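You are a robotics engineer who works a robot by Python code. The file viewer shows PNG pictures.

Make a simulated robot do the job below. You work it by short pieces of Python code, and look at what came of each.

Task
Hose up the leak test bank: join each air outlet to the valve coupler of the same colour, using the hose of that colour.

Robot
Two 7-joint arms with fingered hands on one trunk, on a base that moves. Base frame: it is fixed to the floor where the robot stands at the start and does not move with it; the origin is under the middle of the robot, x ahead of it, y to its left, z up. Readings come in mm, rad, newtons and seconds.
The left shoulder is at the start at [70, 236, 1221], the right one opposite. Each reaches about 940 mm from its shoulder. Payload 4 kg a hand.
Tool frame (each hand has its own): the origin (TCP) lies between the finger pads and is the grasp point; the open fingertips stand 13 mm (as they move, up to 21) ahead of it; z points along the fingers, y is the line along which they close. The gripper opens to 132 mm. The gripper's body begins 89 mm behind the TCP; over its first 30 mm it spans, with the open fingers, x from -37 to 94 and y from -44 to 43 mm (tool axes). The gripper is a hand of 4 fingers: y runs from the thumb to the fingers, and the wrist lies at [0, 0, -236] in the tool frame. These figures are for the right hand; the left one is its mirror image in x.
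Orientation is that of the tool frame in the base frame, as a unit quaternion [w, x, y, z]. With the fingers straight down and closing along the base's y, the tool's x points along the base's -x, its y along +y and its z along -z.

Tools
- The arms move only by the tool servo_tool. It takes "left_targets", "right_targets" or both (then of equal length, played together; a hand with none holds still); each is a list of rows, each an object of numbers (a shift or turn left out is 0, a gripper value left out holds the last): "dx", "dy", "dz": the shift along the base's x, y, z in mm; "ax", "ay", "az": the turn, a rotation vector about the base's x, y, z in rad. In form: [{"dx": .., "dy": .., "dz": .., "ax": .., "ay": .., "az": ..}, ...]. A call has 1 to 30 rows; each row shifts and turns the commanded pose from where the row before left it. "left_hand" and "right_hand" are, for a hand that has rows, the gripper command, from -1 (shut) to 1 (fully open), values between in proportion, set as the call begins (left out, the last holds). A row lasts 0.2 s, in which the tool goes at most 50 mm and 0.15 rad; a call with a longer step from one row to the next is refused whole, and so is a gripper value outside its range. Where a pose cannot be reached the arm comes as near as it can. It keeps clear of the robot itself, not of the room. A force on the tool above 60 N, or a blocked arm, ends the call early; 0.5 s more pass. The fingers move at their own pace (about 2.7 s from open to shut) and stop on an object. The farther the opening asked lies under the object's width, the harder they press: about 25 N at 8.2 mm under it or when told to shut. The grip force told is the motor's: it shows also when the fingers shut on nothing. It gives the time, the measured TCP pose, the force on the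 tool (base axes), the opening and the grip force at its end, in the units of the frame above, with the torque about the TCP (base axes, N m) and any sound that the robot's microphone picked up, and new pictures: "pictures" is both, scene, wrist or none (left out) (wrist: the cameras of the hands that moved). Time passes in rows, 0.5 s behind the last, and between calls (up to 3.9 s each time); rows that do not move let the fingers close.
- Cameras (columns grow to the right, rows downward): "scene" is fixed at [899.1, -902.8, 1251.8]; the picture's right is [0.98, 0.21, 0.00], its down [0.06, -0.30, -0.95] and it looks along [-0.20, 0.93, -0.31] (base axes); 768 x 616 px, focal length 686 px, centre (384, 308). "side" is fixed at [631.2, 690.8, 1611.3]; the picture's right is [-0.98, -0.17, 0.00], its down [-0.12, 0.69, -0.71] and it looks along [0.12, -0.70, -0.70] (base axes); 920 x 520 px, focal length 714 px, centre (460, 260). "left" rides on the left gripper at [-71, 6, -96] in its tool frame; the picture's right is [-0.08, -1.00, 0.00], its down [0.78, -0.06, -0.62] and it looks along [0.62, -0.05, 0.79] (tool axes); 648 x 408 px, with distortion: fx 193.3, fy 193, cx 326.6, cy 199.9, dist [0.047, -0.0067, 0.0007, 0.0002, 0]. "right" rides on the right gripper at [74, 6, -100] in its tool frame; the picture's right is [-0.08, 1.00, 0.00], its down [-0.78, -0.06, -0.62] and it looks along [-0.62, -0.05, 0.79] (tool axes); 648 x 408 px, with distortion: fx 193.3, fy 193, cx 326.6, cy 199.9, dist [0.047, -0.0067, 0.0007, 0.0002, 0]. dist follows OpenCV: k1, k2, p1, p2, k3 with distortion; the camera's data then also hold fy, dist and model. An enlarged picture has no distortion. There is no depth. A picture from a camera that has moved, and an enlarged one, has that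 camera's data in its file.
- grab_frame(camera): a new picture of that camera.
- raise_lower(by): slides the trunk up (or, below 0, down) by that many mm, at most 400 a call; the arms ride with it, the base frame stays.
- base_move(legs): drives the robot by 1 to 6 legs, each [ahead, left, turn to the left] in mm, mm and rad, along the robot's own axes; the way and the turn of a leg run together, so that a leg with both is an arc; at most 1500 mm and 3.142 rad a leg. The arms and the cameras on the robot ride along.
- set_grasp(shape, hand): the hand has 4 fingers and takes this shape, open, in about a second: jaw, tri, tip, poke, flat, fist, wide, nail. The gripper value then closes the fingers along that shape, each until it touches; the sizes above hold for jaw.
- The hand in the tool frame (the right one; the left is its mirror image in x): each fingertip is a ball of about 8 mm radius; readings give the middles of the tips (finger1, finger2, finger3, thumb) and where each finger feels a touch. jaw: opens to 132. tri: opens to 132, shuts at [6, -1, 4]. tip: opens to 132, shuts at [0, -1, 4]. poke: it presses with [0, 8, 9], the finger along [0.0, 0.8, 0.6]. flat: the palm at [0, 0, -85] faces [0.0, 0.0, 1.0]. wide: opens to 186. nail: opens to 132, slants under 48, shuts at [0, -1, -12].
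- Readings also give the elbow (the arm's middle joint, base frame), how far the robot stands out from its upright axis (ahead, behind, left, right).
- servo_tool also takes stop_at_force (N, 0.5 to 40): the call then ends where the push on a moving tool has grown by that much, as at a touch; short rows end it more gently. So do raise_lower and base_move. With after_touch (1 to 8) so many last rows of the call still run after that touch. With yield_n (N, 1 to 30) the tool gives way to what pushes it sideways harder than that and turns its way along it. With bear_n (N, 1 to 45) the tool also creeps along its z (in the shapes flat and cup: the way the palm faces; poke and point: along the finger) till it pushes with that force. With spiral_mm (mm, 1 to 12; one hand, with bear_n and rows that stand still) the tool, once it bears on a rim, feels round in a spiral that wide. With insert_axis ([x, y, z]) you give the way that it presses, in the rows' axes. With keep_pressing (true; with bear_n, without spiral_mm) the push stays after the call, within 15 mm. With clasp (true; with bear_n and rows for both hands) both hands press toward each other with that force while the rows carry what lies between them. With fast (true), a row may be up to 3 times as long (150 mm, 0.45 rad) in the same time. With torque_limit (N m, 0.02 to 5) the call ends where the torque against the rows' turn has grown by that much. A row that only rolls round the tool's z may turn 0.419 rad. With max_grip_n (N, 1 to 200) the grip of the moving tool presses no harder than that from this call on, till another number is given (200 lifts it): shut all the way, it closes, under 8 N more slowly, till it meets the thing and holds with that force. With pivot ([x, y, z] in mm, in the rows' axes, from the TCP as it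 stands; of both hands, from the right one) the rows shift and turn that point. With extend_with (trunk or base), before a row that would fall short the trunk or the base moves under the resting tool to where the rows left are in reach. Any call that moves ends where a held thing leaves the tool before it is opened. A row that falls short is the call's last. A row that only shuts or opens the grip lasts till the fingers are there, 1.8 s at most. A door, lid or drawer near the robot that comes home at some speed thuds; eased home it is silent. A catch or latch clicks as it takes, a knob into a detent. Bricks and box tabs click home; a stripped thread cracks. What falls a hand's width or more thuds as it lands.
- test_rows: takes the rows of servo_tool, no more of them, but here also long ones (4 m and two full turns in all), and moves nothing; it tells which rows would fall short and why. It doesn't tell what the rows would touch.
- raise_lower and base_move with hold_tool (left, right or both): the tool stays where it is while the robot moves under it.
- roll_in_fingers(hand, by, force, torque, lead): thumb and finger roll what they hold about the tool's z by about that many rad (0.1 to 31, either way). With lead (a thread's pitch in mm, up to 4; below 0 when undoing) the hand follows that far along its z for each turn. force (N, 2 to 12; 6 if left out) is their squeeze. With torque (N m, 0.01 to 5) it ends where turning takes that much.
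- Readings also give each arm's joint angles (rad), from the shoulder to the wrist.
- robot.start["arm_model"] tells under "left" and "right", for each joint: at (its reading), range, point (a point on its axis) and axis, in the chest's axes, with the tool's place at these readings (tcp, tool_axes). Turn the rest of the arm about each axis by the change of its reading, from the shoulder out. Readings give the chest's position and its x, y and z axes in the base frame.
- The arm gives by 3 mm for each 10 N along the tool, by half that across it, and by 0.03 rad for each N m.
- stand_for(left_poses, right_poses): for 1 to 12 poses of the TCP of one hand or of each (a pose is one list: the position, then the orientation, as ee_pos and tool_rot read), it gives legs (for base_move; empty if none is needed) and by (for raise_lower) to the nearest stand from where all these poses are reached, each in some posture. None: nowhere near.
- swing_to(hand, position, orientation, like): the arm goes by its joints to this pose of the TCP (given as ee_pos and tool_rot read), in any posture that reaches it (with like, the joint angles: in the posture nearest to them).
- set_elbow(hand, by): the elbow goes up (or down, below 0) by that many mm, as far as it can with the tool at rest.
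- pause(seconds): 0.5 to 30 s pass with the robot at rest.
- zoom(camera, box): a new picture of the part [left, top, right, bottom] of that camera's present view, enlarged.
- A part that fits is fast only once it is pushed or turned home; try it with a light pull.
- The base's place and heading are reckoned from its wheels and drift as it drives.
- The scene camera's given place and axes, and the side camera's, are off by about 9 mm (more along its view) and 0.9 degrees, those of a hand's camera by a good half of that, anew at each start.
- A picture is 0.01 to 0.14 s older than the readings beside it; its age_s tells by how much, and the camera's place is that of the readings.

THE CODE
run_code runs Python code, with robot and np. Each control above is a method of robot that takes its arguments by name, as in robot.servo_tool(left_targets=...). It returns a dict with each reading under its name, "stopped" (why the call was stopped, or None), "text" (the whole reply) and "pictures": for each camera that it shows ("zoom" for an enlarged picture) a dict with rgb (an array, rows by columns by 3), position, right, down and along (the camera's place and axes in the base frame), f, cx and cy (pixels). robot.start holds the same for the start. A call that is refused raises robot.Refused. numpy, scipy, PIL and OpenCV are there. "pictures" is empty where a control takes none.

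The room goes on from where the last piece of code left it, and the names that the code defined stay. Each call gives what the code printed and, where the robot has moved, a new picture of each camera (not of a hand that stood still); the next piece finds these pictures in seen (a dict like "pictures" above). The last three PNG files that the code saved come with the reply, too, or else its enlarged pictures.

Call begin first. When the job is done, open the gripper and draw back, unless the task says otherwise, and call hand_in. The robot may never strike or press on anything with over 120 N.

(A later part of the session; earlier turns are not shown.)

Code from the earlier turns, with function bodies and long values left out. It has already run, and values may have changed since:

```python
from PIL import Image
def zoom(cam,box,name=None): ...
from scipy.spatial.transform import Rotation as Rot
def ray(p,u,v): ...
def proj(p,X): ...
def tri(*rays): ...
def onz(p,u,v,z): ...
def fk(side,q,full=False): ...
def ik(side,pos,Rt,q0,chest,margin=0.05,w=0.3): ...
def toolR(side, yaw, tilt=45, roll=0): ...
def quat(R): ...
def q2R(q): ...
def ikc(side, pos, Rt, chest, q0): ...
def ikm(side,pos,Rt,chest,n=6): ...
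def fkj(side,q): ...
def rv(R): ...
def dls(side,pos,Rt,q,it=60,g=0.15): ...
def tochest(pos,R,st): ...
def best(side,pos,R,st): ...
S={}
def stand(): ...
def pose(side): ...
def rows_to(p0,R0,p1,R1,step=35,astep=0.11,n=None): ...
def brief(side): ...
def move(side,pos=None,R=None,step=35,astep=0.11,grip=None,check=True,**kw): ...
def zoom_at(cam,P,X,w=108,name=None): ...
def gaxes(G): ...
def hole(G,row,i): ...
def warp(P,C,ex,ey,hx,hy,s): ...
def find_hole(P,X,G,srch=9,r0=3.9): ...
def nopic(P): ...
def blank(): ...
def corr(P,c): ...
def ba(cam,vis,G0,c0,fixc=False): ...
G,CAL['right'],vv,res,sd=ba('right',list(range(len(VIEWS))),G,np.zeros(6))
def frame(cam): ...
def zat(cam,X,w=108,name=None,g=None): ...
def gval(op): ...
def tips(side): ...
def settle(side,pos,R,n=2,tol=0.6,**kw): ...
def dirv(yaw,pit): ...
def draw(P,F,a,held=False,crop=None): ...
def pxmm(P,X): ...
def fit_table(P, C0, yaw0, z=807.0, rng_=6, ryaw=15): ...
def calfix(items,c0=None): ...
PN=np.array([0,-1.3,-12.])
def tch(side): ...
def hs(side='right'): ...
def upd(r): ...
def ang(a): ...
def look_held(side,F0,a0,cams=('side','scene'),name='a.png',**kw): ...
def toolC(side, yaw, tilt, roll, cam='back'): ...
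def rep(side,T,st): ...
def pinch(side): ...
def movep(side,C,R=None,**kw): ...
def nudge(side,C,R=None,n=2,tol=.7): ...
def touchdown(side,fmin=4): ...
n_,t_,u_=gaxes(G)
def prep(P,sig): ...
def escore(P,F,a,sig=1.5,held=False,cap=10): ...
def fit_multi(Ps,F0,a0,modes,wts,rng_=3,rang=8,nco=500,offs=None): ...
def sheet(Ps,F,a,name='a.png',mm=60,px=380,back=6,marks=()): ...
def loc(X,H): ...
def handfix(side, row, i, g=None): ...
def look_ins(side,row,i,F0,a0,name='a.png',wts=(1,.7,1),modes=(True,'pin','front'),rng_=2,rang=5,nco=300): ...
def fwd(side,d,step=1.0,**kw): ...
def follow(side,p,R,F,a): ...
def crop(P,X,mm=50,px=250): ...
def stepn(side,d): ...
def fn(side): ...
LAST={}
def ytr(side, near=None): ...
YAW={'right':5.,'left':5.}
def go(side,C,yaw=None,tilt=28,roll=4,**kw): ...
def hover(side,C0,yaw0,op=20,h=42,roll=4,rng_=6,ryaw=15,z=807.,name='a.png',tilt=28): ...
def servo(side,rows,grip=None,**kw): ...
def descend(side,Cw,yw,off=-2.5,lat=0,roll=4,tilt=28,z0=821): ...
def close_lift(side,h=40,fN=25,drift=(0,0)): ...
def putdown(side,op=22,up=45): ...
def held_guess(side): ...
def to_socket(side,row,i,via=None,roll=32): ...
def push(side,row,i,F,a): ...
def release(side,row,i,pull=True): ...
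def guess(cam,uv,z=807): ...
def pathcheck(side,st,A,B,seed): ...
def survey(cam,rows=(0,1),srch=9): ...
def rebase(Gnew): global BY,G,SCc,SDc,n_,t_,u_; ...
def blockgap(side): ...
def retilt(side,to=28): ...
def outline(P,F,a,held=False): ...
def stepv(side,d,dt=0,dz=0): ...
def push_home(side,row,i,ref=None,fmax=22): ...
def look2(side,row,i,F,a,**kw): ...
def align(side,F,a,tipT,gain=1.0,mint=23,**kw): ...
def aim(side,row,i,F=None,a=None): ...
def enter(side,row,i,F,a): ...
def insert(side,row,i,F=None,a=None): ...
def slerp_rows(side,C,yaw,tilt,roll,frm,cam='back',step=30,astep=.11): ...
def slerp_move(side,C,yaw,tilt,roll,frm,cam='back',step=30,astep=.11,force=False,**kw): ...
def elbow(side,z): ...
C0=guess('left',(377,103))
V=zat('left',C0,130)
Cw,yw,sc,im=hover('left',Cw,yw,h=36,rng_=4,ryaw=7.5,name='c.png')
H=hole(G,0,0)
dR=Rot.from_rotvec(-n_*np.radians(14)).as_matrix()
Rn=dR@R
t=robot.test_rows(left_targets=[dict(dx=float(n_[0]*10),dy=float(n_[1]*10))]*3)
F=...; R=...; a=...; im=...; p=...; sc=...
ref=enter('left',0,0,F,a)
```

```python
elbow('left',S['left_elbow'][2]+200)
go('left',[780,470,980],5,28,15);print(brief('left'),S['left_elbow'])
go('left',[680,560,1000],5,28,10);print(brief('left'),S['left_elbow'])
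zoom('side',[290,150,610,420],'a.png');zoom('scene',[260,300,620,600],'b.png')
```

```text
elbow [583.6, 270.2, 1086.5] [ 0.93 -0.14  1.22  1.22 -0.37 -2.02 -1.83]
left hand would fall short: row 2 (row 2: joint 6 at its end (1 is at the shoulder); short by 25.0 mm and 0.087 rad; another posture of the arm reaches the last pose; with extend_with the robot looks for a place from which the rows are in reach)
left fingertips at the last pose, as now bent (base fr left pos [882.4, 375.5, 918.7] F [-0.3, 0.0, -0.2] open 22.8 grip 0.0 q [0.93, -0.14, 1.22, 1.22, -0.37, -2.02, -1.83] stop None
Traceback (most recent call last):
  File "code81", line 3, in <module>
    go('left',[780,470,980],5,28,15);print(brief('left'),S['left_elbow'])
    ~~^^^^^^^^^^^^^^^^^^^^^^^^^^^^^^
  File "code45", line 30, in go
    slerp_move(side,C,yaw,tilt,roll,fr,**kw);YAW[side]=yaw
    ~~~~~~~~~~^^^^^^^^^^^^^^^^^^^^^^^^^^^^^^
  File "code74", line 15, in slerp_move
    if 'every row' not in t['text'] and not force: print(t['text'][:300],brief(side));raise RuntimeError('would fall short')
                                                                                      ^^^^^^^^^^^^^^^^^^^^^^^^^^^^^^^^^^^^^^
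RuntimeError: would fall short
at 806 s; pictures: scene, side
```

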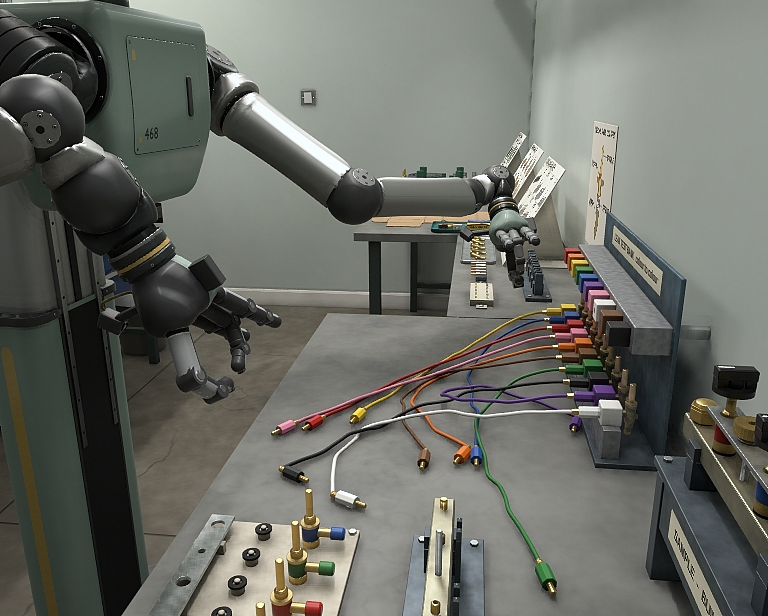

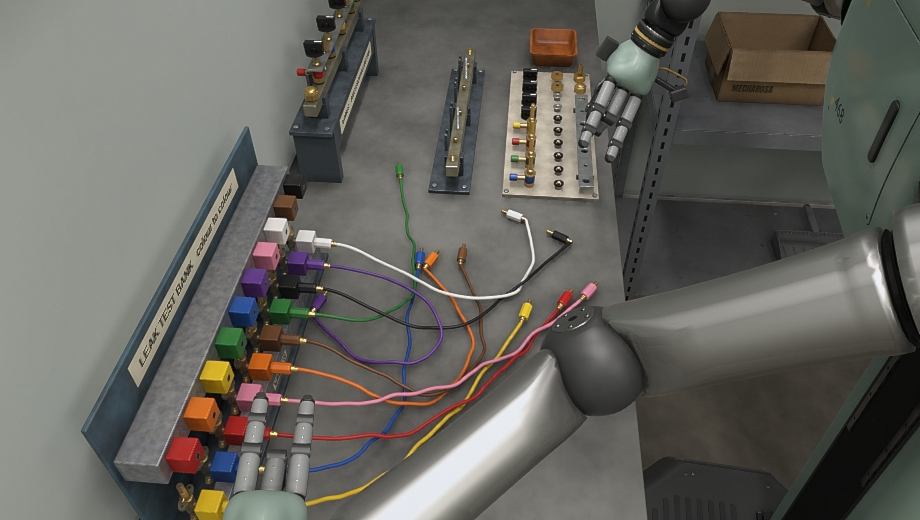

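```python
go('left',[850,390,935],5,50,30);print(brief('left'),S['left_elbow'])
elbow('left',S['left_elbow'][2]-150)
go('left',[780,460,960],5,45,15);print(brief('left'),S['left_elbow'])
go('left',[700,560,980],5,45,10);print(brief('left'),S['left_elbow'])
zoom('side',[290,150,610,420],'a.png');zoom('scene',[260,300,620,600],'b.png')
```

```text
left hand would fall short: row 6, 7 (row 6: the arm would meet the robot's body; short by 4.0 mm and 0.105 rad; another posture of the arm reaches the last pose; with extend_with the robot looks for a place from which the rows are in reach)
left fingertips at the last pose, as now bent (base frame) left pos [882.4, 375.5, 918.7] F [-0.3, 0.0, -0.2] open 22.8 grip 0.0 q [0.93, -0.14, 1.22, 1.22, -0.37, -2.02, -1.83] stop None
Traceback (most recent call last):
  File "code82", line 2, in <module>
    go('left',[850,390,935],5,50,30);print(brief('left'),S['left_elbow'])
    ~~^^^^^^^^^^^^^^^^^^^^^^^^^^^^^^
  File "code45", line 30, in go
    slerp_move(side,C,yaw,tilt,roll,fr,**kw);YAW[side]=yaw
    ~~~~~~~~~~^^^^^^^^^^^^^^^^^^^^^^^^^^^^^^
  File "code74", line 15, in slerp_move
    if 'every row' not in t['text'] and not force: print(t['text'][:300],brief(side));raise RuntimeError('would fall short')
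                                                                                      ^^^^^^^^^^^^^^^^^^^^^^^^^^^^^^^^^^^^^^
RuntimeError: would fall short
at 806 s; pictures: scene, side
```

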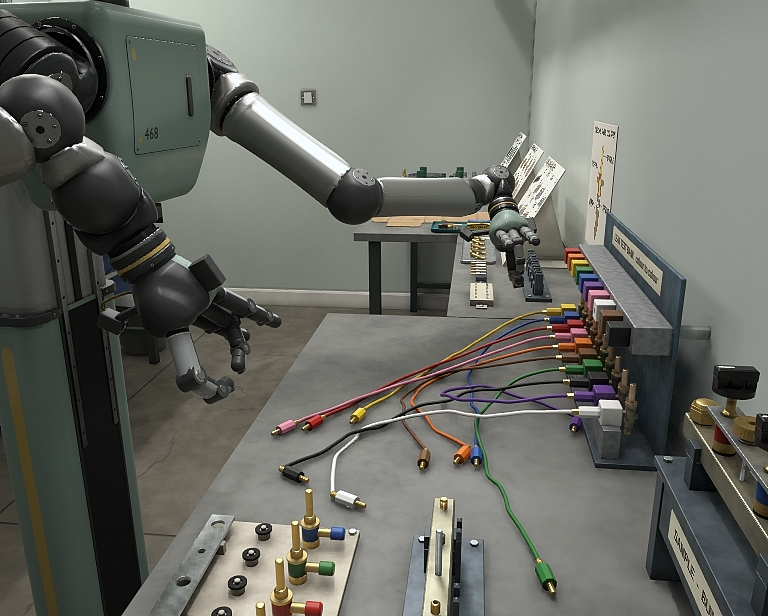

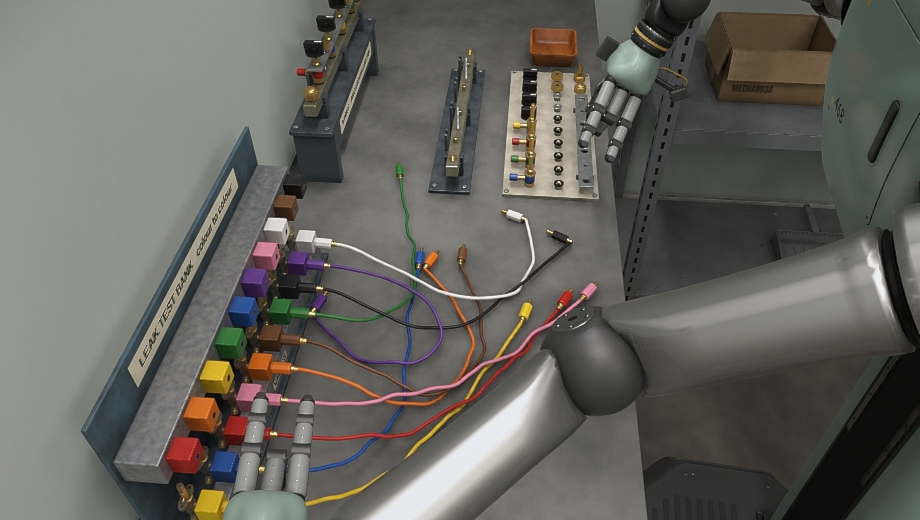

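```python
zoom('side',[290,150,610,420],'a.png'); zoom('scene',[260,300,620,600],'b.png')
```

```text
at 806 s; pictures: a.png, b.png
```

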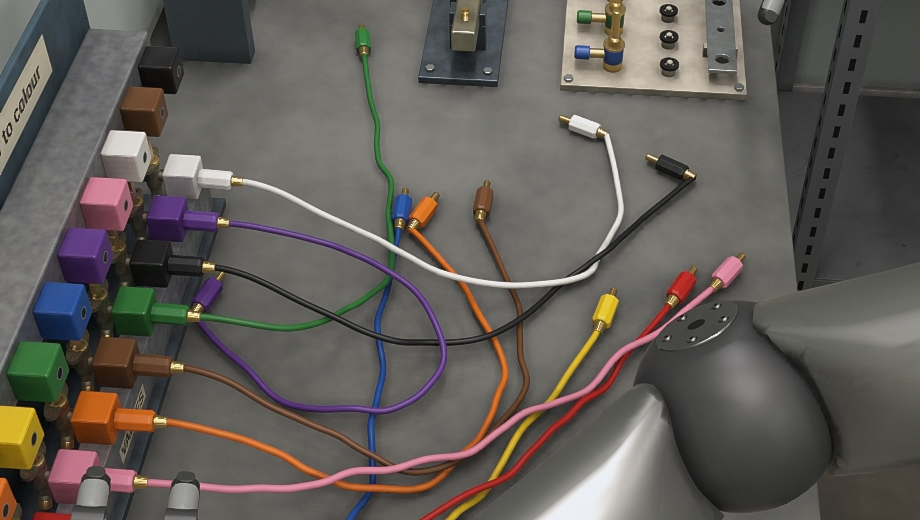

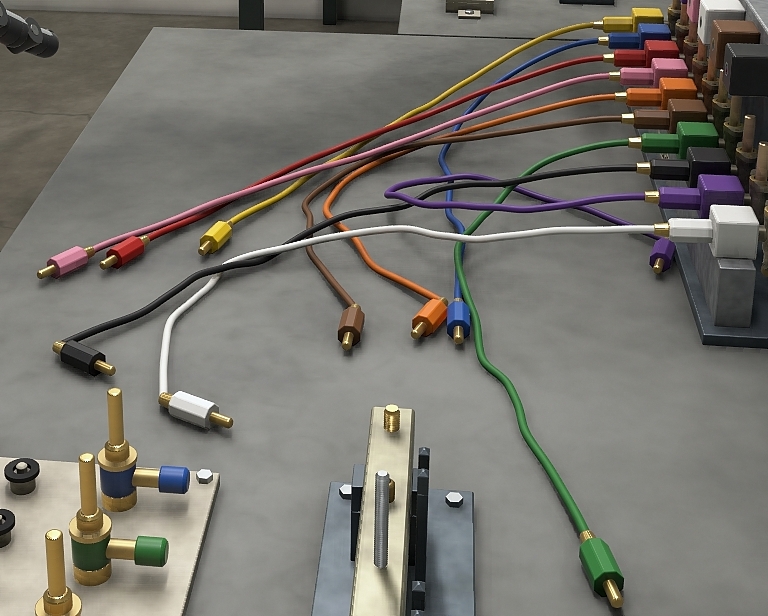

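```python
r=upd(robot.raise_lower(by=150));print(brief('left'),brief('right'),stand())
sd='left'
T=[('black',(635,-185,812),toolC(sd,-25,22,4)),('white',(705,-235,812),toolC(sd,-20,22,4)),('brown',(780,-125,812),toolC(sd,-85,22,4)),('pink',(578,-55,812),toolC(sd,-125,22,4)),('blue',(845,-110,812),toolC(sd,-90,22,4)),('green',(930,-335,812),toolC(sd,-80,28,4)),
('top9',hole(G,1,9)-20*n_,toolC(sd,5,22,32)),('top4',hole(G,1,4)-20*n_,toolC(sd,5,22,32)),('top0',hole(G,1,0)-20*n_,toolC(sd,5,22,32))]
for st in [(230,56,1280,0),(230,-100,1280,0),(230,-100,1180,0),(230,-200,1200,0)]: rep(sd,T,st)
```

```text
left pos [884.0, 374.6, 1070.2] F [-0.5, 0.1, -0.2] open 22.8 grip 0.0 q [0.92, -0.15, 1.18, 1.23, -0.29, -2.02, -1.88] stop None right pos [604.0, -287.3, 1114.9] F [0.3, 0.2, 0.9] open 24.0 grip 0.0 q [2.61, 2.09, -2.46, 2.52, -1.46, -0.3, 0.5] stop None (230.2, 55.9, 1431.2, np.float64(0.17188733853924698))
left (230, 56, 1280, 0)
   black 0.0 0.19 [ 0.35 -0.21 -1.09  1.45 -0.22 -1.46 -0.64] [425. 190. 973.]
   white 22.0 0.02 [ 0.57 -0.38 -1.04  1.02 -0.35 -1.3  -0.44] [ 481.  137. 1027.]
   brown 0.0 0.22 [ 1.26 -0.18 -1.73  0.8  -0.99  0.1  -0.49] [ 616.  199. 1175.]
   pink 0.0 0.46 [ 1.31  0.09 -1.87  1.61 -1.    0.03 -0.69] [ 632.  293. 1184.]
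   blue 7.4 0.02 [ 1.37 -0.38 -2.49  0.44 -0.47  0.8  -0.12] [ 601.  144. 1192.]
   green 205.4 0.02 [ 1.29 -0.38 -2.55  0.39 -0.15  0.42  0.46] [ 593.  145. 1168.]
   top9 0.0 0.4 [ 1.43  0.   -1.55  0.82 -0.82 -0.08  0.94] [ 641.  260. 1233.]
   top4 0.0 0.63 [ 1.4   0.62 -1.52  1.31 -0.84 -0.    0.84] [ 595.  466. 1233.]
   top0 0.0 0.59 [ 1.41  0.91 -1.52  1.24 -0.87  0.25  0.58] [ 532.  546. 1244.]
left (230, -100, 1280, 0)
   black 0.0 0.47 [ 0.07  0.06 -0.83  1.9  -0.15 -1.52 -0.99] [344. 134. 935.]
   white 0.0 0.37 [ 1.22 -0.01 -1.75  1.49 -1.09 -0.65  1.02] [ 621.  102. 1155.]
   brown 0.0 0.55 [ 1.32  0.28 -1.79  1.29 -0.92  0.09 -0.47] [ 627.  201. 1191.]
   pink 0.0 0.46 [ 1.32  0.53 -1.89  1.89 -1.01 -0.   -0.86] [ 601.  284. 1195.]
   blue 0.0 0.52 [ 1.36  0.12 -1.88  0.88 -0.94  0.36 -0.71] [ 636.  146. 1200.]
   green 95.3 0.02 [ 1.2  -0.38 -2.55  0.05 -0.07  0.86  0.42] [ 582.  -11. 1142.]
   top9 0.0 0.64 [ 1.42  0.4  -1.53  1.14 -0.83 -0.03  0.88] [ 625.  241. 1233.]
   top4 0.0 0.6 [ 1.41  0.83 -1.53  1.2  -0.86  0.22  0.61] [ 552.  370. 1242.]
   top0 0.0 0.54 [ 1.51  0.87 -1.75  0.73 -0.93  0.66  0.26] [ 543.  381. 1260.]
left (230, -100, 1180, 0)
   black 0.0 0.39 [ 1.68  0.03 -1.96  2.02 -1.08 -0.44  1.5 ] [ 644.  117. 1207.]
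   white 0.0 0.34 [ 1.61 -0.06 -1.89  1.68 -1.1  -0.35  1.37] [ 642.   85. 1186.]
   brown 0.0 0.51 [ 1.55  0.33 -1.83  1.48 -0.96  0.19 -0.28] [ 635.  218. 1167.]
   pink 0.0 0.43 [ 1.59  0.56 -1.9   2.08 -1.03  0.16 -0.66] [ 607.  294. 1177.]
   blue 0.0 0.49 [ 1.57  0.2  -1.9   1.12 -0.98  0.42 -0.54] [ 643.  176. 1171.]
   green 87.7 0.02 [ 1.34 -0.38 -2.55  0.05 -0.07  1.03  0.48] [ 599.  -11. 1084.]
   top9 0.0 0.55 [ 1.63  0.42 -1.6   1.21 -0.92  0.07  1.03] [ 627.  246. 1201.]
   top4 0.0 0.5 [ 1.66  0.85 -1.63  1.26 -0.96  0.3   0.73] [ 549.  375. 1201.]
   top0 0.0 0.44 [ 1.76  0.9  -1.89  0.81 -1.03  0.7   0.33] [ 534.  388. 1218.]
left (230, -200, 1200, 0)
   black 0.0 0.32 [ 1.56  0.37 -1.96  2.2  -1.08 -0.58  1.29] [ 631.  135. 1187.]
   white 0.0 0.41 [ 1.57  0.23 -1.92  1.91 -1.06 -0.46  1.27] [ 642.   85. 1191.]
   brown 0.0 0.49 [ 1.51  0.56 -1.83  1.56 -0.97  0.19 -0.45] [ 607.  193. 1175.]
   pink 0.0 0.38 [ 1.55  0.84 -1.93  2.12 -1.08  0.15 -0.92] [ 551.  273. 1186.]
   blue 0.0 0.47 [ 1.54  0.41 -1.91  1.2  -0.99  0.41 -0.68] [ 627.  146. 1182.]
   green 9.6 0.02 [ 1.14 -0.38  0.26  0.24 -0.23 -1.24 -2.5 ] [ 605.  -87. 1092.]
   top9 0.0 0.55 [ 1.59  0.61 -1.59  1.25 -0.91  0.14  0.89] [ 600.  207. 1207.]
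   top4 0.0 0.48 [ 1.65  0.9  -1.7   1.04 -0.98  0.47  0.5 ] [ 538.  286. 1217.]
   top0 0.0 0.34 [ 1.27  0.54  0.88  0.4  -0.33 -1.67 -1.81] [ 575.  234. 1136.]
at 809 s; pictures: scene, right, left, side
```

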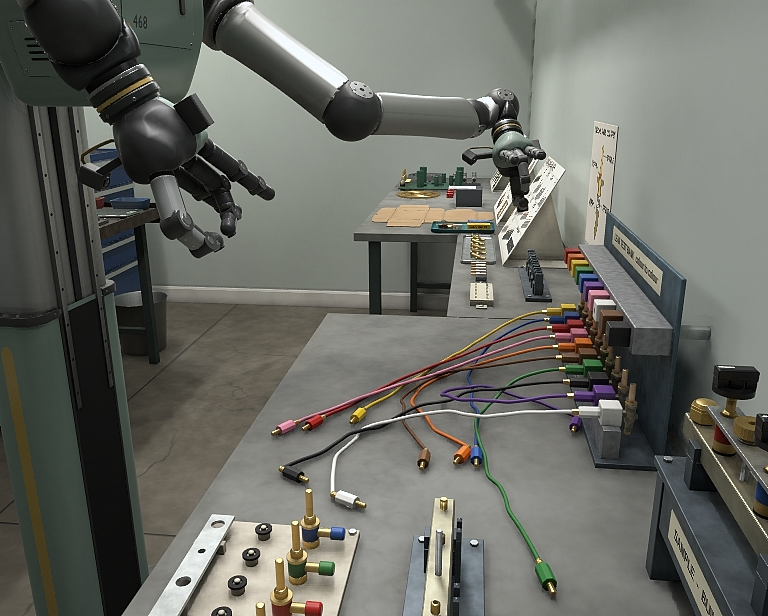

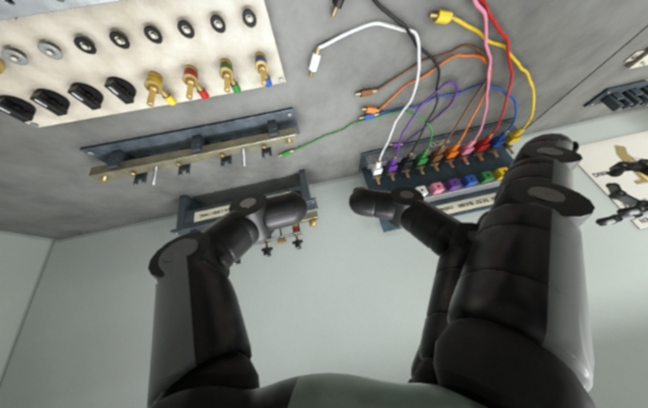

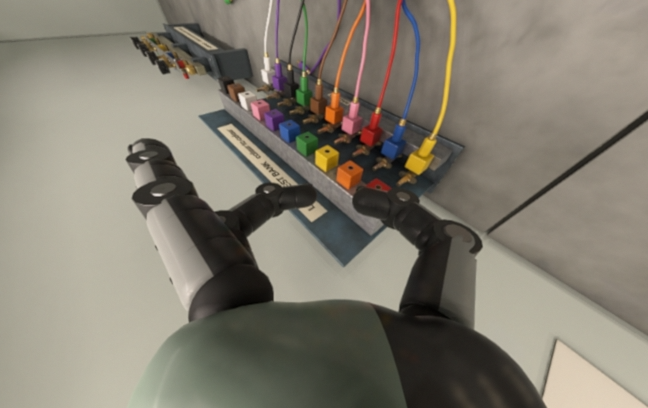

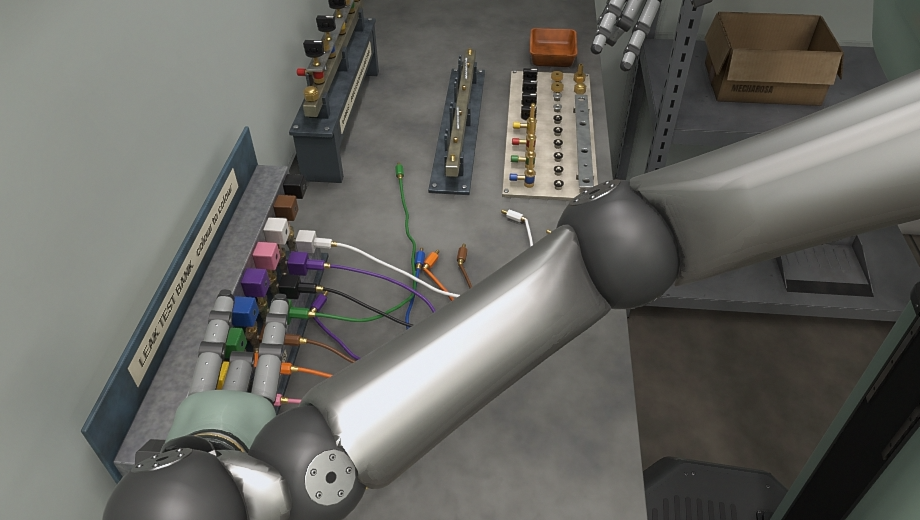

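```python
for uv in [(632,306),(895,320)]:
    print([guess('side',uv,z).round() for z in (0,100,200)])
for uv in [(650,172),(700,3)]:
    print([guess('side',uv,z).round() for z in (300,600,900,1200)])
sd='left'
for C,y,t,r_ in [((760,420,1120),5,25,35),((760,400,1150),5,20,40),((780,450,1130),5,30,30)]:
    rows,pp,Rp=slerp_rows(sd,C,y,t,r_,ytr(sd));print(robot.test_rows(left_targets=rows)['text'][:250])
print(stand());rep(sd,[('a',(760,300,1120),toolC(sd,5,22,32)),('b',(760,300,1100),toolC(sd,5,22,25))],stand())
```

```text
[array([ 384., -823.,    0.]), array([ 399., -729.,  100.]), array([ 415., -635.,  200.])]
[array([-381., -900.,   -0.]), array([-318., -801.,  100.]), array([-255., -702.,  200.])]
[array([  381., -1096.,   300.]), array([ 438., -686.,  600.]), array([ 496., -276.,  900.]), array([ 554.,  134., 1200.])]
[array([  165., -2295.,   300.]), array([  272., -1610.,   600.]), array([ 379., -924.,  900.]), array([ 487., -239., 1200.])]
left hand would fall short: row 1, 2, 3, 4, 5 (row 1: joint 6 at its end (1 is at the shoulder); short by 19.0 mm and 0.035 rad; another posture of the arm reaches the last pose; with extend_with the robot looks for a place from which the rows are in
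left hand would fall short: row 1, 2, 3, 4, 5 (row 1: joint 6 at its end (1 is at the shoulder); short by 25.0 mm and 0.035 rad; another posture of the arm reaches the last pose; with extend_with the robot looks for a place from which the rows are in
left hand would fall short: row 1, 2, 3, 4, 5 (row 1: joint 6 at its end (1 is at the shoulder); short by 16.0 mm and 0.052 rad; another posture of the arm reaches the last pose; with extend_with the robot looks for a place from which the rows are in
(230.2, 55.9, 1431.2, np.float64(0.17188733853924698))
left (230.2, 55.9, 1431.2, np.float64(0.17188733853924698))
   a 0.0 0.47 [ 0.78  1.21 -0.86  2.05 -0.97 -0.14  0.81] [ 413.  608. 1345.]
   b 0.0 0.46 [ 1.07  1.2  -1.23  2.05 -0.95 -0.23  0.86] [ 437.  603. 1368.]
at 809 s; pictures: scene, side
```

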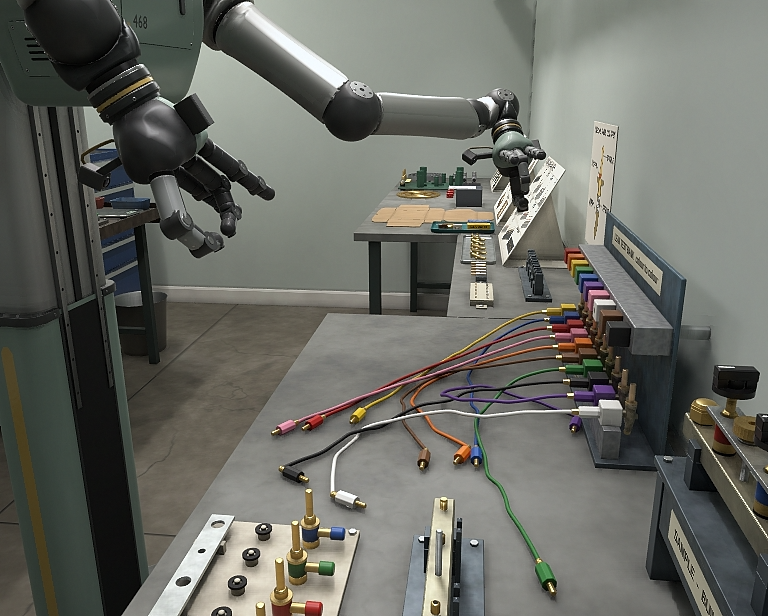

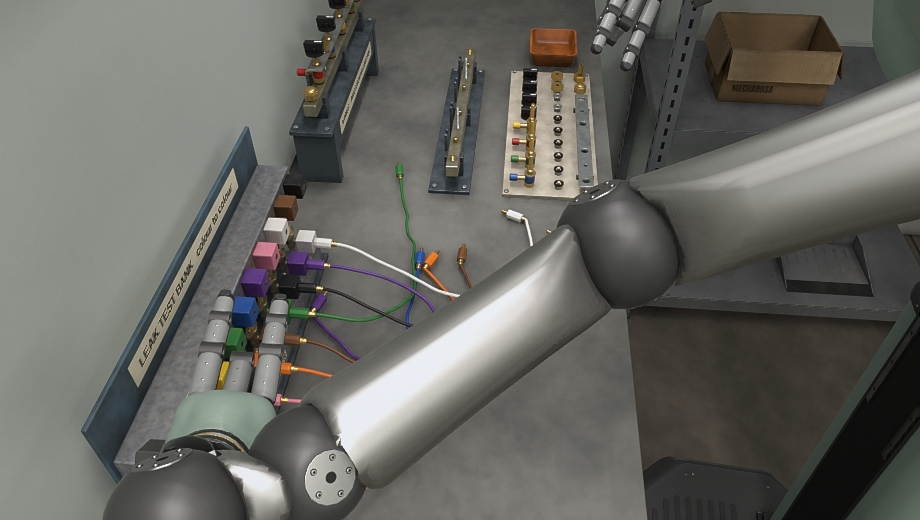

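```python
r=upd(robot.base_move(legs=[[-130,0,0]]));print(stand(),r['stopped'])
sd='left';R=toolC(sd,5,22,25);C=np.array([650,260,1120.])
r=upd(robot.swing_to(hand=sd,position=[float(x) for x in C-R@PN],orientation=quat(R),like=[1.2,1.1,-1.3,1.9,-0.9,-0.2,0.86]));print(brief(sd),S['left_elbow'],r['stopped']);YAW[sd]=5
for C,ytr_ in [((500,-330,1130),(5,45,10)),((480,-300,1100),(5,60,0)),((450,-300,1080),(20,60,0)),((450,-330,1080),(5,40,0))]:
    R=toolC('right',*ytr_);p,Rc=tochest(np.array(C,float),R,stand())
    for s in [[0.2,0.3,-0.3,1.9,0,-1.0,0],[0.2,0.3,-0.3,1.9,0,-1.0,1.5],[0.2,0.3,-0.3,1.9,0,-1.0,-1.5]]:
        q,e,mg,el=dls('right',p,Rc,s,60);print(C,ytr_,q.round(2),round(e,1),round(mg,2),(el+stand()[:3]).round())
```

```text
(95.9, 54.8, 1430.6, np.float64(0.11459155902616465)) None
left pos [656.2, 254.9, 1111.7] F [-0.9, 0.0, 0.3] open 22.7 grip 0.1 q [1.18, 1.08, -1.25, 2.03, -1.04, -0.26, 0.96] stop None [343.4, 582.1, 1366.0] None
(500, -330, 1130) (5, 45, 10) [-0.76  0.79  0.88  2.46 -1.12 -0.34  0.05] 0.0 0.06 [  22. -444. 1251.]
(500, -330, 1130) (5, 45, 10) [ 0.33  2.05 -1.17  2.47  0.13 -0.28  0.19] 0.0 0.04 [ 131. -501. 1562.]
(500, -330, 1130) (5, 45, 10) [-0.76  0.79  0.88  2.46 -1.12 -0.34  0.05] 0.0 0.06 [  22. -444. 1251.]
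(480, -300, 1100) (5, 60, 0) [-0.74  0.12  0.76  2.49 -0.89 -0.44 -0.81] 11.0 0.02 [ -48. -243. 1160.]
(480, -300, 1100) (5, 60, 0) [-0.03  1.72 -1.35  2.49  1.   -0.44 -0.66] 9.8 0.02 [ 172. -528. 1452.]
(480, -300, 1100) (5, 60, 0) [-0.74  0.12  0.76  2.49 -0.89 -0.44 -0.81] 11.0 0.02 [ -48. -243. 1160.]
(450, -300, 1080) (20, 60, 0) [-0.8   0.23  0.86  2.38 -1.03 -0.11 -0.88] 0.0 0.13 [ -60. -282. 1183.]
(450, -300, 1080) (20, 60, 0) [-0.06  1.82 -1.41  2.39  0.89 -0.09 -0.6 ] 0.0 0.12 [ 173. -524. 1486.]
(450, -300, 1080) (20, 60, 0) [-0.8   0.23  0.86  2.38 -1.03 -0.11 -0.88] 0.0 0.13 [ -60. -282. 1183.]
(450, -330, 1080) (5, 40, 0) [-0.84  0.63  0.81  2.49 -1.13 -0.55 -0.17] 17.9 0.02 [ -19. -404. 1235.]
(450, -330, 1080) (5, 40, 0) [ 0.09  2.   -1.2   2.49  0.31 -0.52 -0.08] 27.0 0.02 [ 165. -508. 1550.]
(450, -330, 1080) (5, 40, 0) [-0.84  0.63  0.81  2.49 -1.13 -0.55 -0.17] 17.9 0.02 [ -19. -404. 1235.]
at 816 s; pictures: scene, right, left, side
```

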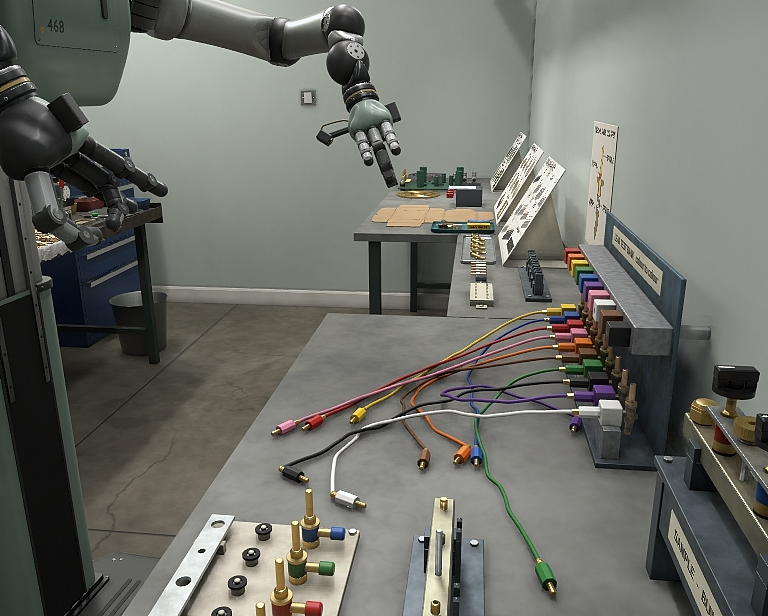

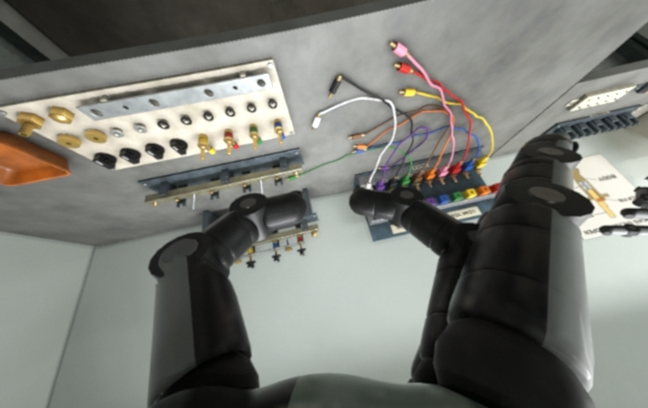

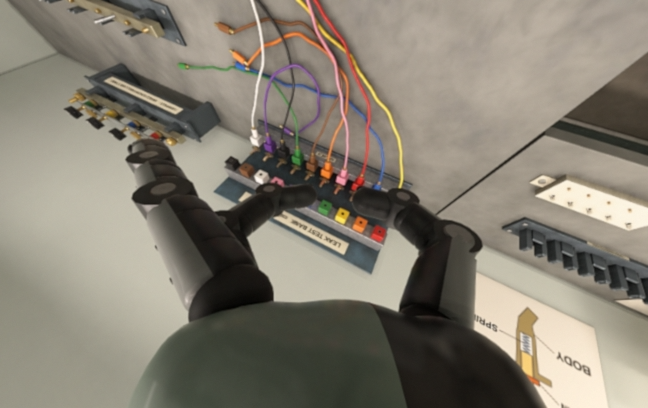

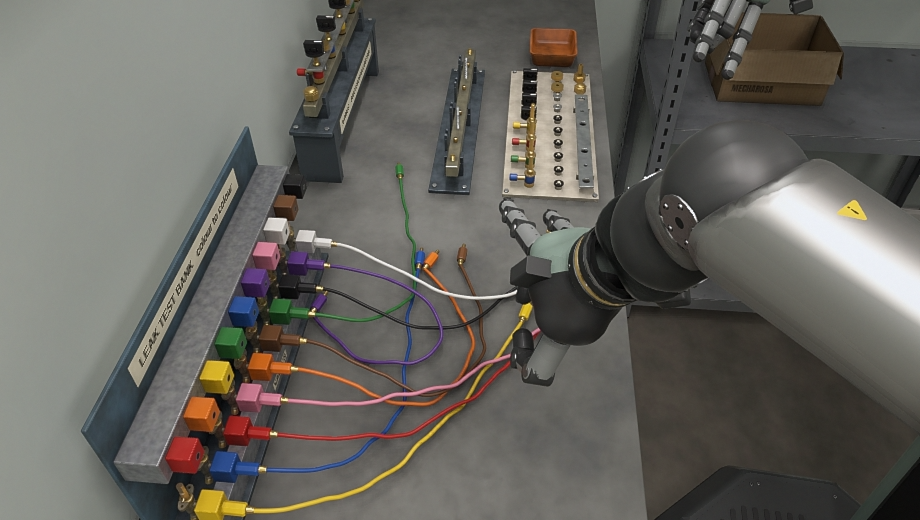

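```python
for q in [[-0.3,0.2,0,2.2,0,0,0],[-0.2,0.25,0,2.2,0,-0.5,0],[0,0.3,-0.1,2.1,0,-0.8,0],[0,0.3,-0.1,2.1,0,-0.8,1.5],[-0.5,0.25,0.1,2.3,0,0,0.5]]:
    p,R,P,J=fkj('right',np.array(q));print(q,(p+stand()[:3]).round(),R.round(2).T.tolist(),(P[3]+stand()[:3]).round(),(P[5]+stand()[:3]).round())
print(pose('right'))
```

```text
[-0.3, 0.2, 0, 2.2, 0, 0, 0] [ 666. -185. 1253.] [[-0.06, 0.98, -0.19], [-0.33, 0.16, 0.93], [0.94, 0.12, 0.31]] [  95. -249. 1095.] [ 443. -212. 1179.]
[-0.2, 0.25, 0, 2.2, 0, -0.5, 0] [ 703. -213. 1193.] [[-0.05, 0.97, -0.24], [0.06, 0.24, 0.97], [1.0, 0.03, -0.07]] [ 129. -266. 1094.] [ 467. -220. 1210.]
[0, 0.3, -0.1, 2.1, 0, -0.8, 0] [ 747. -200. 1169.] [[-0.1, 0.95, -0.29], [0.26, 0.31, 0.91], [0.96, 0.01, -0.28]] [ 196. -280. 1097.] [ 520. -203. 1236.]
[0, 0.3, -0.1, 2.1, 0, -0.8, 1.5] [ 747. -200. 1169.] [[0.26, 0.38, 0.89], [0.12, -0.93, 0.36], [0.96, 0.01, -0.28]] [ 196. -280. 1097.] [ 520. -203. 1236.]
[-0.5, 0.25, 0.1, 2.3, 0, 0, 0.5] [ 616. -222. 1227.] [[-0.14, 0.97, 0.22], [-0.2, -0.24, 0.95], [0.97, 0.09, 0.23]] [  32. -269. 1120.] [ 387. -244. 1173.]
(array([ 470.2, -288.8, 1117.2]), array([[-0.89, -0.09,  0.45],
       [ 0.  ,  0.98,  0.2 ],
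       [-0.46,  0.18, -0.87]]))
at 816 s; pictures: none, as the robot has not moved
```

```python
q=np.array([-0.8,0.25,0.3,2.35,-0.6,-0.1,-0.6]);p,R,P,J=fkj('right',q);c=np.array(S['chest position'])
print((p+c).round(),R.round(2).T.tolist(),(P[3]+c).round(),(P[5]+c).round())
try:
    r=upd(robot.swing_to(hand='right',position=[float(x) for x in p+c],orientation=quat(R),like=[float(x) for x in q]));print(brief('right'),S['right_elbow'],S['stands out'])
except robot.Refused as e: print('refused',e)
```

```text
[ 492. -148. 1071.] [[-0.48, 0.4, -0.78], [-0.24, 0.79, 0.56], [0.84, 0.46, -0.28]] [ -54. -275. 1175.] [ 293. -256. 1138.]
right pos [490.8, -148.4, 1070.9] F [-0.7, -0.5, 0.1] open 23.9 grip 0.0 q [-0.81, 0.28, 0.29, 2.35, -0.58, -0.09, -0.58] stop None [-52.9, -280.5, 1178.8] [597.0, 288.0, 605.0, 417.0]
at 824 s; pictures: scene, right, side
```

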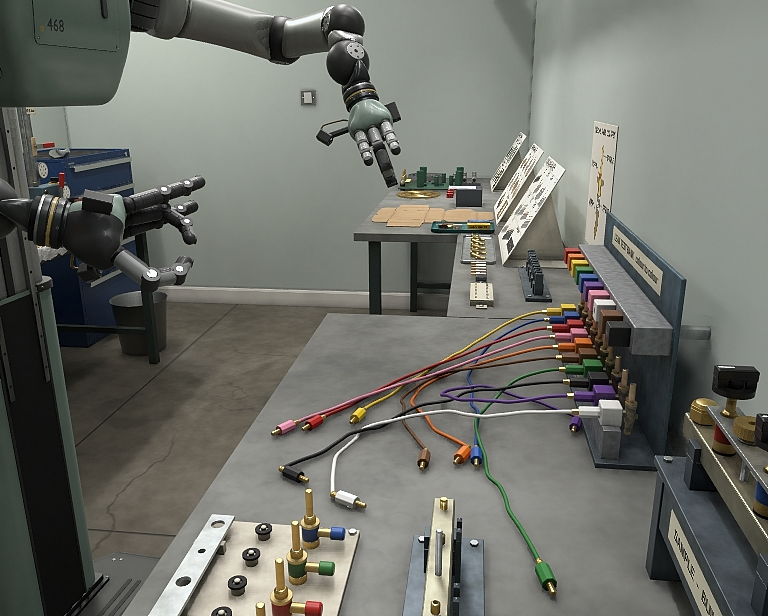

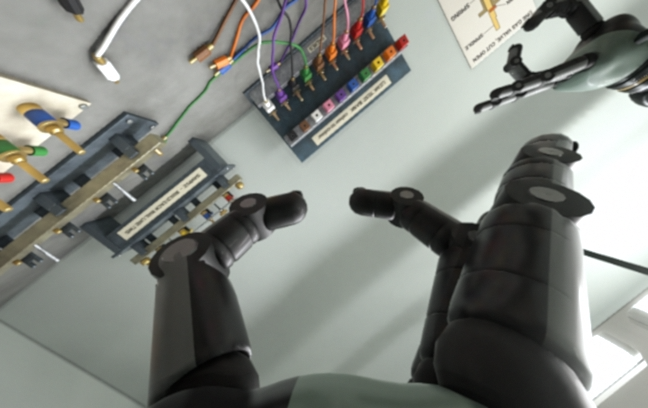

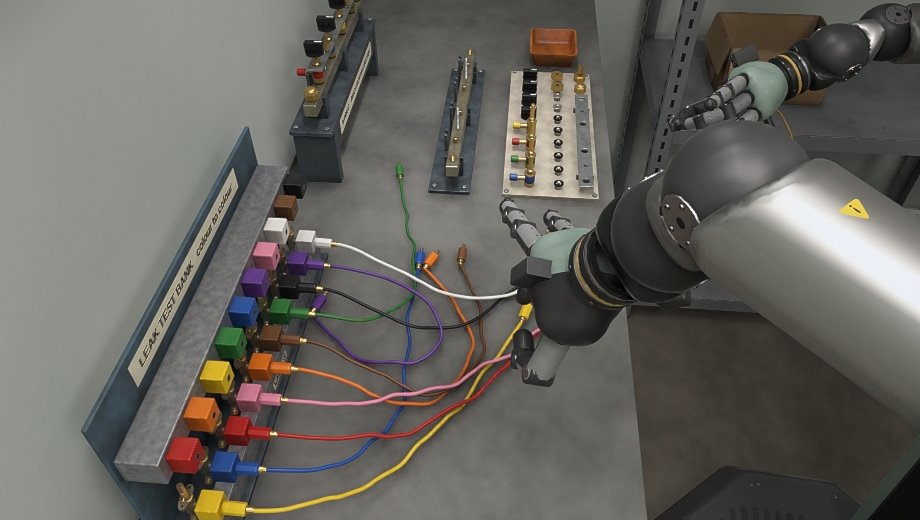

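```python
p,R=pose('right');R1=Rot.from_euler('z',-0.6).as_matrix()@R
for tp in [(480,-370,1170),(490,-350,1150),(500,-330,1150)]:
    rows=rows_to(p,R,tp,R1);t=robot.test_rows(right_targets=rows);print(t['text'][:200])
    if 'every row' in t['text']:
        servo('right',rows);break
print(brief('right'),S['right_elbow'],S['stands out'])
if pose('right')[0][1]<-300:
    r=upd(robot.base_move(legs=[[0,-160,0],[128,0,0]]));print(stand(),r['stopped'],S['robot x, y, heading'],brief('left'),brief('right'))
```

```text
every row is in reach
right fingertips at the last pose, as now bent (base frame): [[492.0, -275.0, 1212.0], [476.0, -353.0, 1185.0], [501.0, -304.0, 1247.0], [464.0, -385.0, 1162.0]]
right pos [481.1, -373.1, 1169.2] F [-0.3, 0.2, 0.8] open 23.9 grip 0.0 q [-0.31, 1.8, -1.25, 2.52, 1.47, -0.31, -0.07] stop None [187.6, -519.7, 1471.9] [597.0, 288.0, 604.0, 655.0]
(227.3, -104.4, 1426.2, np.float64(-0.17188733853924698)) None [220.2, -106.7, -0.003] left pos [784.1, 93.2, 1111.4] F [0.0, 0.0, -0.3] open 22.7 grip 0.0 q [1.2, 1.08, -1.27, 2.03, -1.03, -0.25, 0.97] stop None right pos [611.6, -533.9, 1169.5] F [0.4, 1.0, 0.6] open 23.9 grip 0.0 q [-0.31, 1.8, -1.25, 2.52, 1.47, -0.31, -0.07] stop None
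at 831 s; pictures: scene, right, left, side
```

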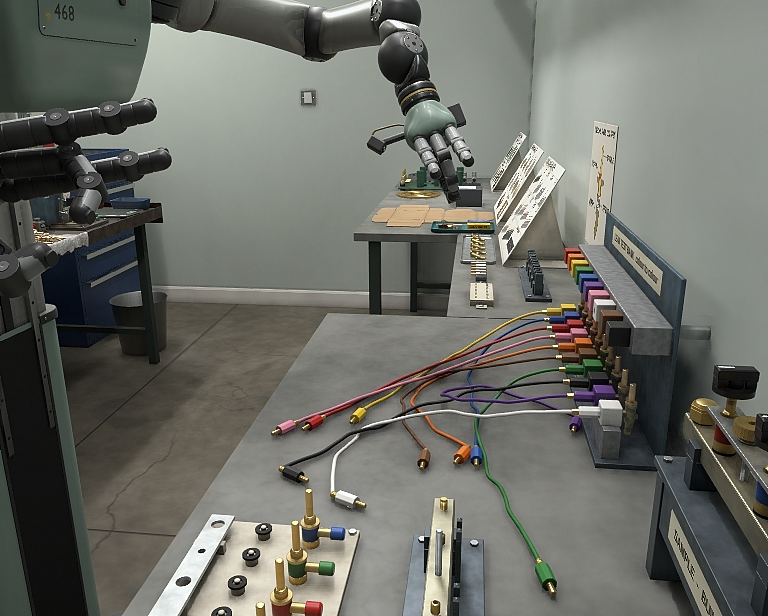

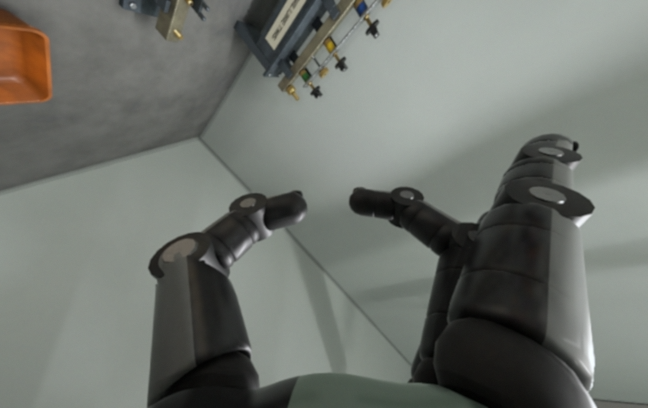

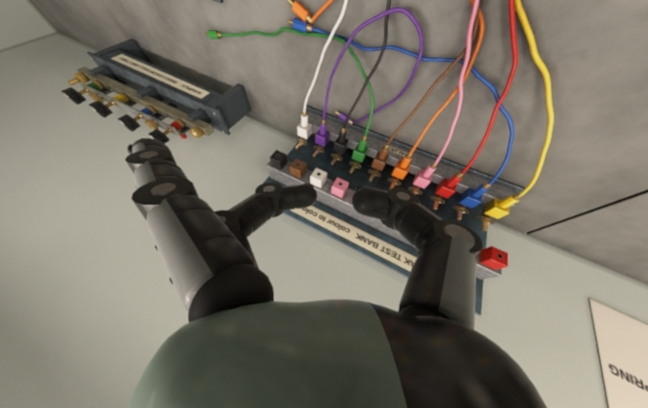

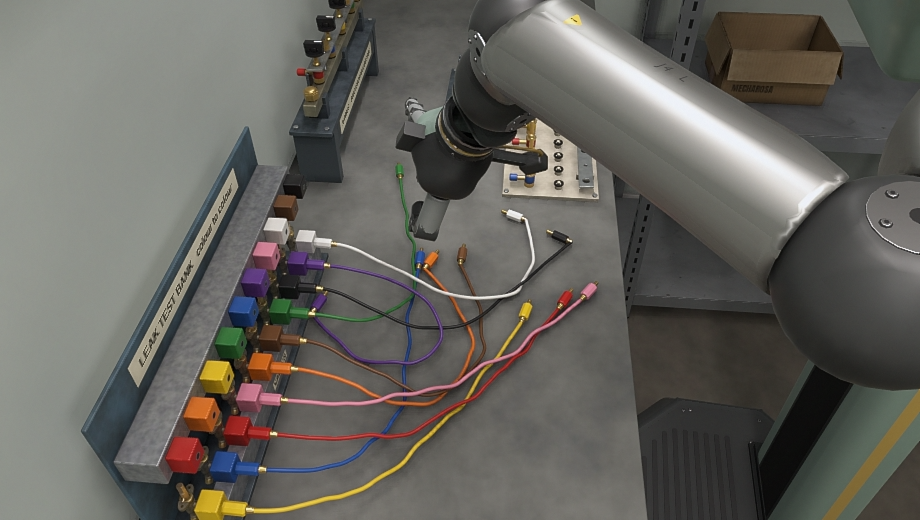

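```python
print(S['right_elbow'],S['stands out'])
elbow('right',1230);print(S['stands out'],S['right_contact_force'],S['stopped'])
```

```text
[316.1, -686.6, 1473.7] [597.0, 288.0, 604.0, 655.0]
elbow [316.1, -686.6, 1473.7] [-0.31  1.8  -1.25  2.52  1.47 -0.31 -0.07]
[597.0, 288.0, 604.0, 655.0] [-0.1, 1.3, -0.2] None
at 832 s; pictures: scene, side
```

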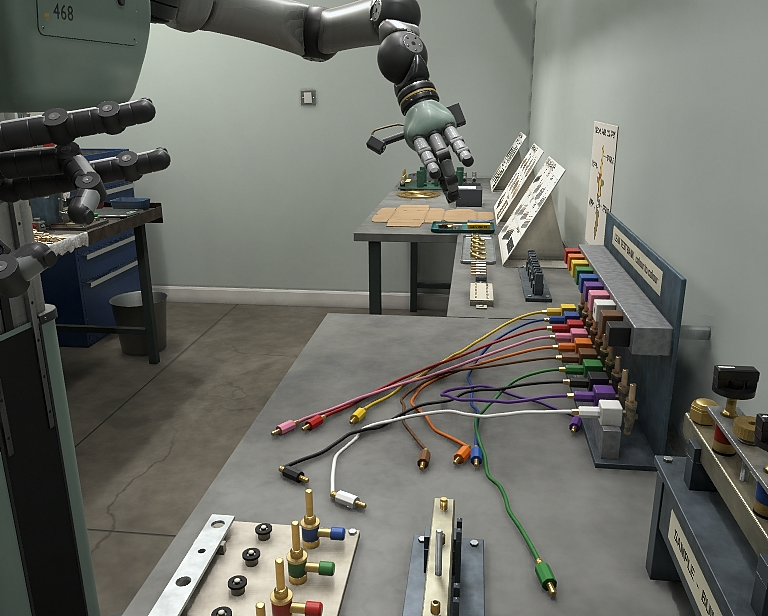

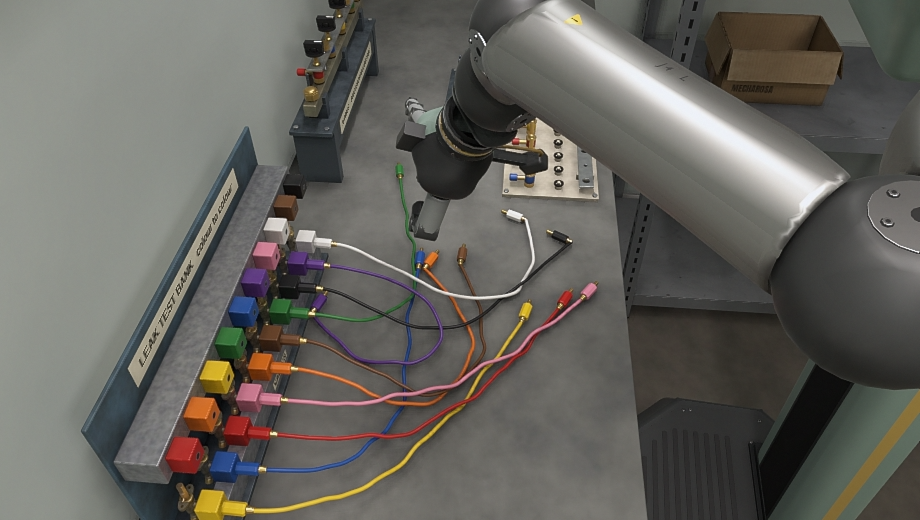

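```python
c=np.array(S['chest position']);q0=np.array(S['right_joint angles'])
for q in [[-0.5,0.3,0.45,2.35,0,-0.2,0],[-0.5,0.25,0.6,2.35,0,-0.2,0],[-0.6,0.3,0.5,2.4,0.2,0.0,0.3]]:
    q=np.array(q);print(q)
    for s in np.linspace(0,1,5):
        p,R,P,J=fkj('right',q0+(q-q0)*s);print('   ',(p+c).round(),(P[3]+c).round(),(P[5]+c).round())
    print(R.round(2).T.tolist())
```

```text
[-0.5   0.3   0.45  2.35  0.   -0.2   0.  ]
    [ 609. -534. 1170.] [ 318. -686. 1470.] [ 383. -511. 1235.]
    [ 680. -405. 1180.] [ 287. -681. 1350.] [ 447. -437. 1206.]
    [ 735. -368. 1246.] [ 248. -636. 1246.] [ 503. -407. 1221.]
    [ 760. -429. 1295.] [ 203. -558. 1168.] [ 530. -437. 1240.]
    [ 730. -548. 1275.] [ 161. -456. 1124.] [ 503. -504. 1229.]
[[0.26, 0.86, -0.44], [-0.09, 0.47, 0.88], [0.96, -0.19, 0.19]]
[-0.5   0.25  0.6   2.35  0.   -0.2   0.  ]
    [ 609. -534. 1170.] [ 318. -686. 1470.] [ 383. -511. 1235.]
    [ 688. -407. 1194.] [ 287. -680. 1346.] [ 454. -437. 1210.]
    [ 744. -387. 1275.] [ 246. -632. 1240.] [ 513. -415. 1234.]
    [ 757. -475. 1327.] [ 201. -551. 1163.] [ 532. -461. 1257.]
    [ 700. -615. 1298.] [ 157. -444. 1121.] [ 483. -539. 1242.]
[[0.4, 0.8, -0.45], [-0.05, 0.51, 0.86], [0.92, -0.32, 0.24]]
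[-0.6  0.3  0.5  2.4  0.2  0.   0.3]
    [ 609. -534. 1170.] [ 318. -686. 1470.] [ 383. -511. 1235.]
    [ 678. -408. 1197.] [ 286. -681. 1350.] [ 443. -439. 1209.]
    [ 722. -384. 1279.] [ 239. -636. 1249.] [ 494. -413. 1226.]
    [ 729. -458. 1340.] [ 185. -559. 1176.] [ 512. -449. 1246.]
    [ 677. -581. 1337.] [ 132. -458. 1139.] [ 471. -520. 1239.]
[[0.34, 0.93, -0.15], [-0.35, 0.28, 0.9], [0.87, -0.26, 0.42]]
at 832 s; pictures: none, as the robot has not moved
```

```python
q=np.array([-0.7,0.3,0.55,2.4,0.2,-0.2,0.3]);p,R,P,J=fkj('right',q);print((p+c).round())
r=upd(robot.swing_to(hand='right',position=[float(x) for x in p+c],orientation=quat(R),like=[float(x) for x in q]));print(brief('right'),S['right_elbow'],S['stands out'])
assert S['stands out'][3]<520
sd='left'
go(sd,(780,90,1160),5,28,25)
r=upd(robot.raise_lower(by=-150));print(brief(sd),stand(),brief('right'))
```

```text
[ 661. -623. 1273.]
Traceback (most recent call last):
  File "code95", line 2, in <module>
    r=upd(robot.swing_to(hand='right',position=[float(x) for x in p+c],orientation=quat(R),like=[float(x) for x in q]));print(brief('right'),S['right_elbow'],S['stands out'])
          ~~~~~~~~~~~~~~^^^^^^^^^^^^^^^^^^^^^^^^^^^^^^^^^^^^^^^^^^^^^^^^^^^^^^^^^^^^^^^^^^^^^^^^^^^^^^^^^^^^^^^^^^^^^^
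Refused: it found no way there; nothing moved
at 832 s; pictures: scene, side
```

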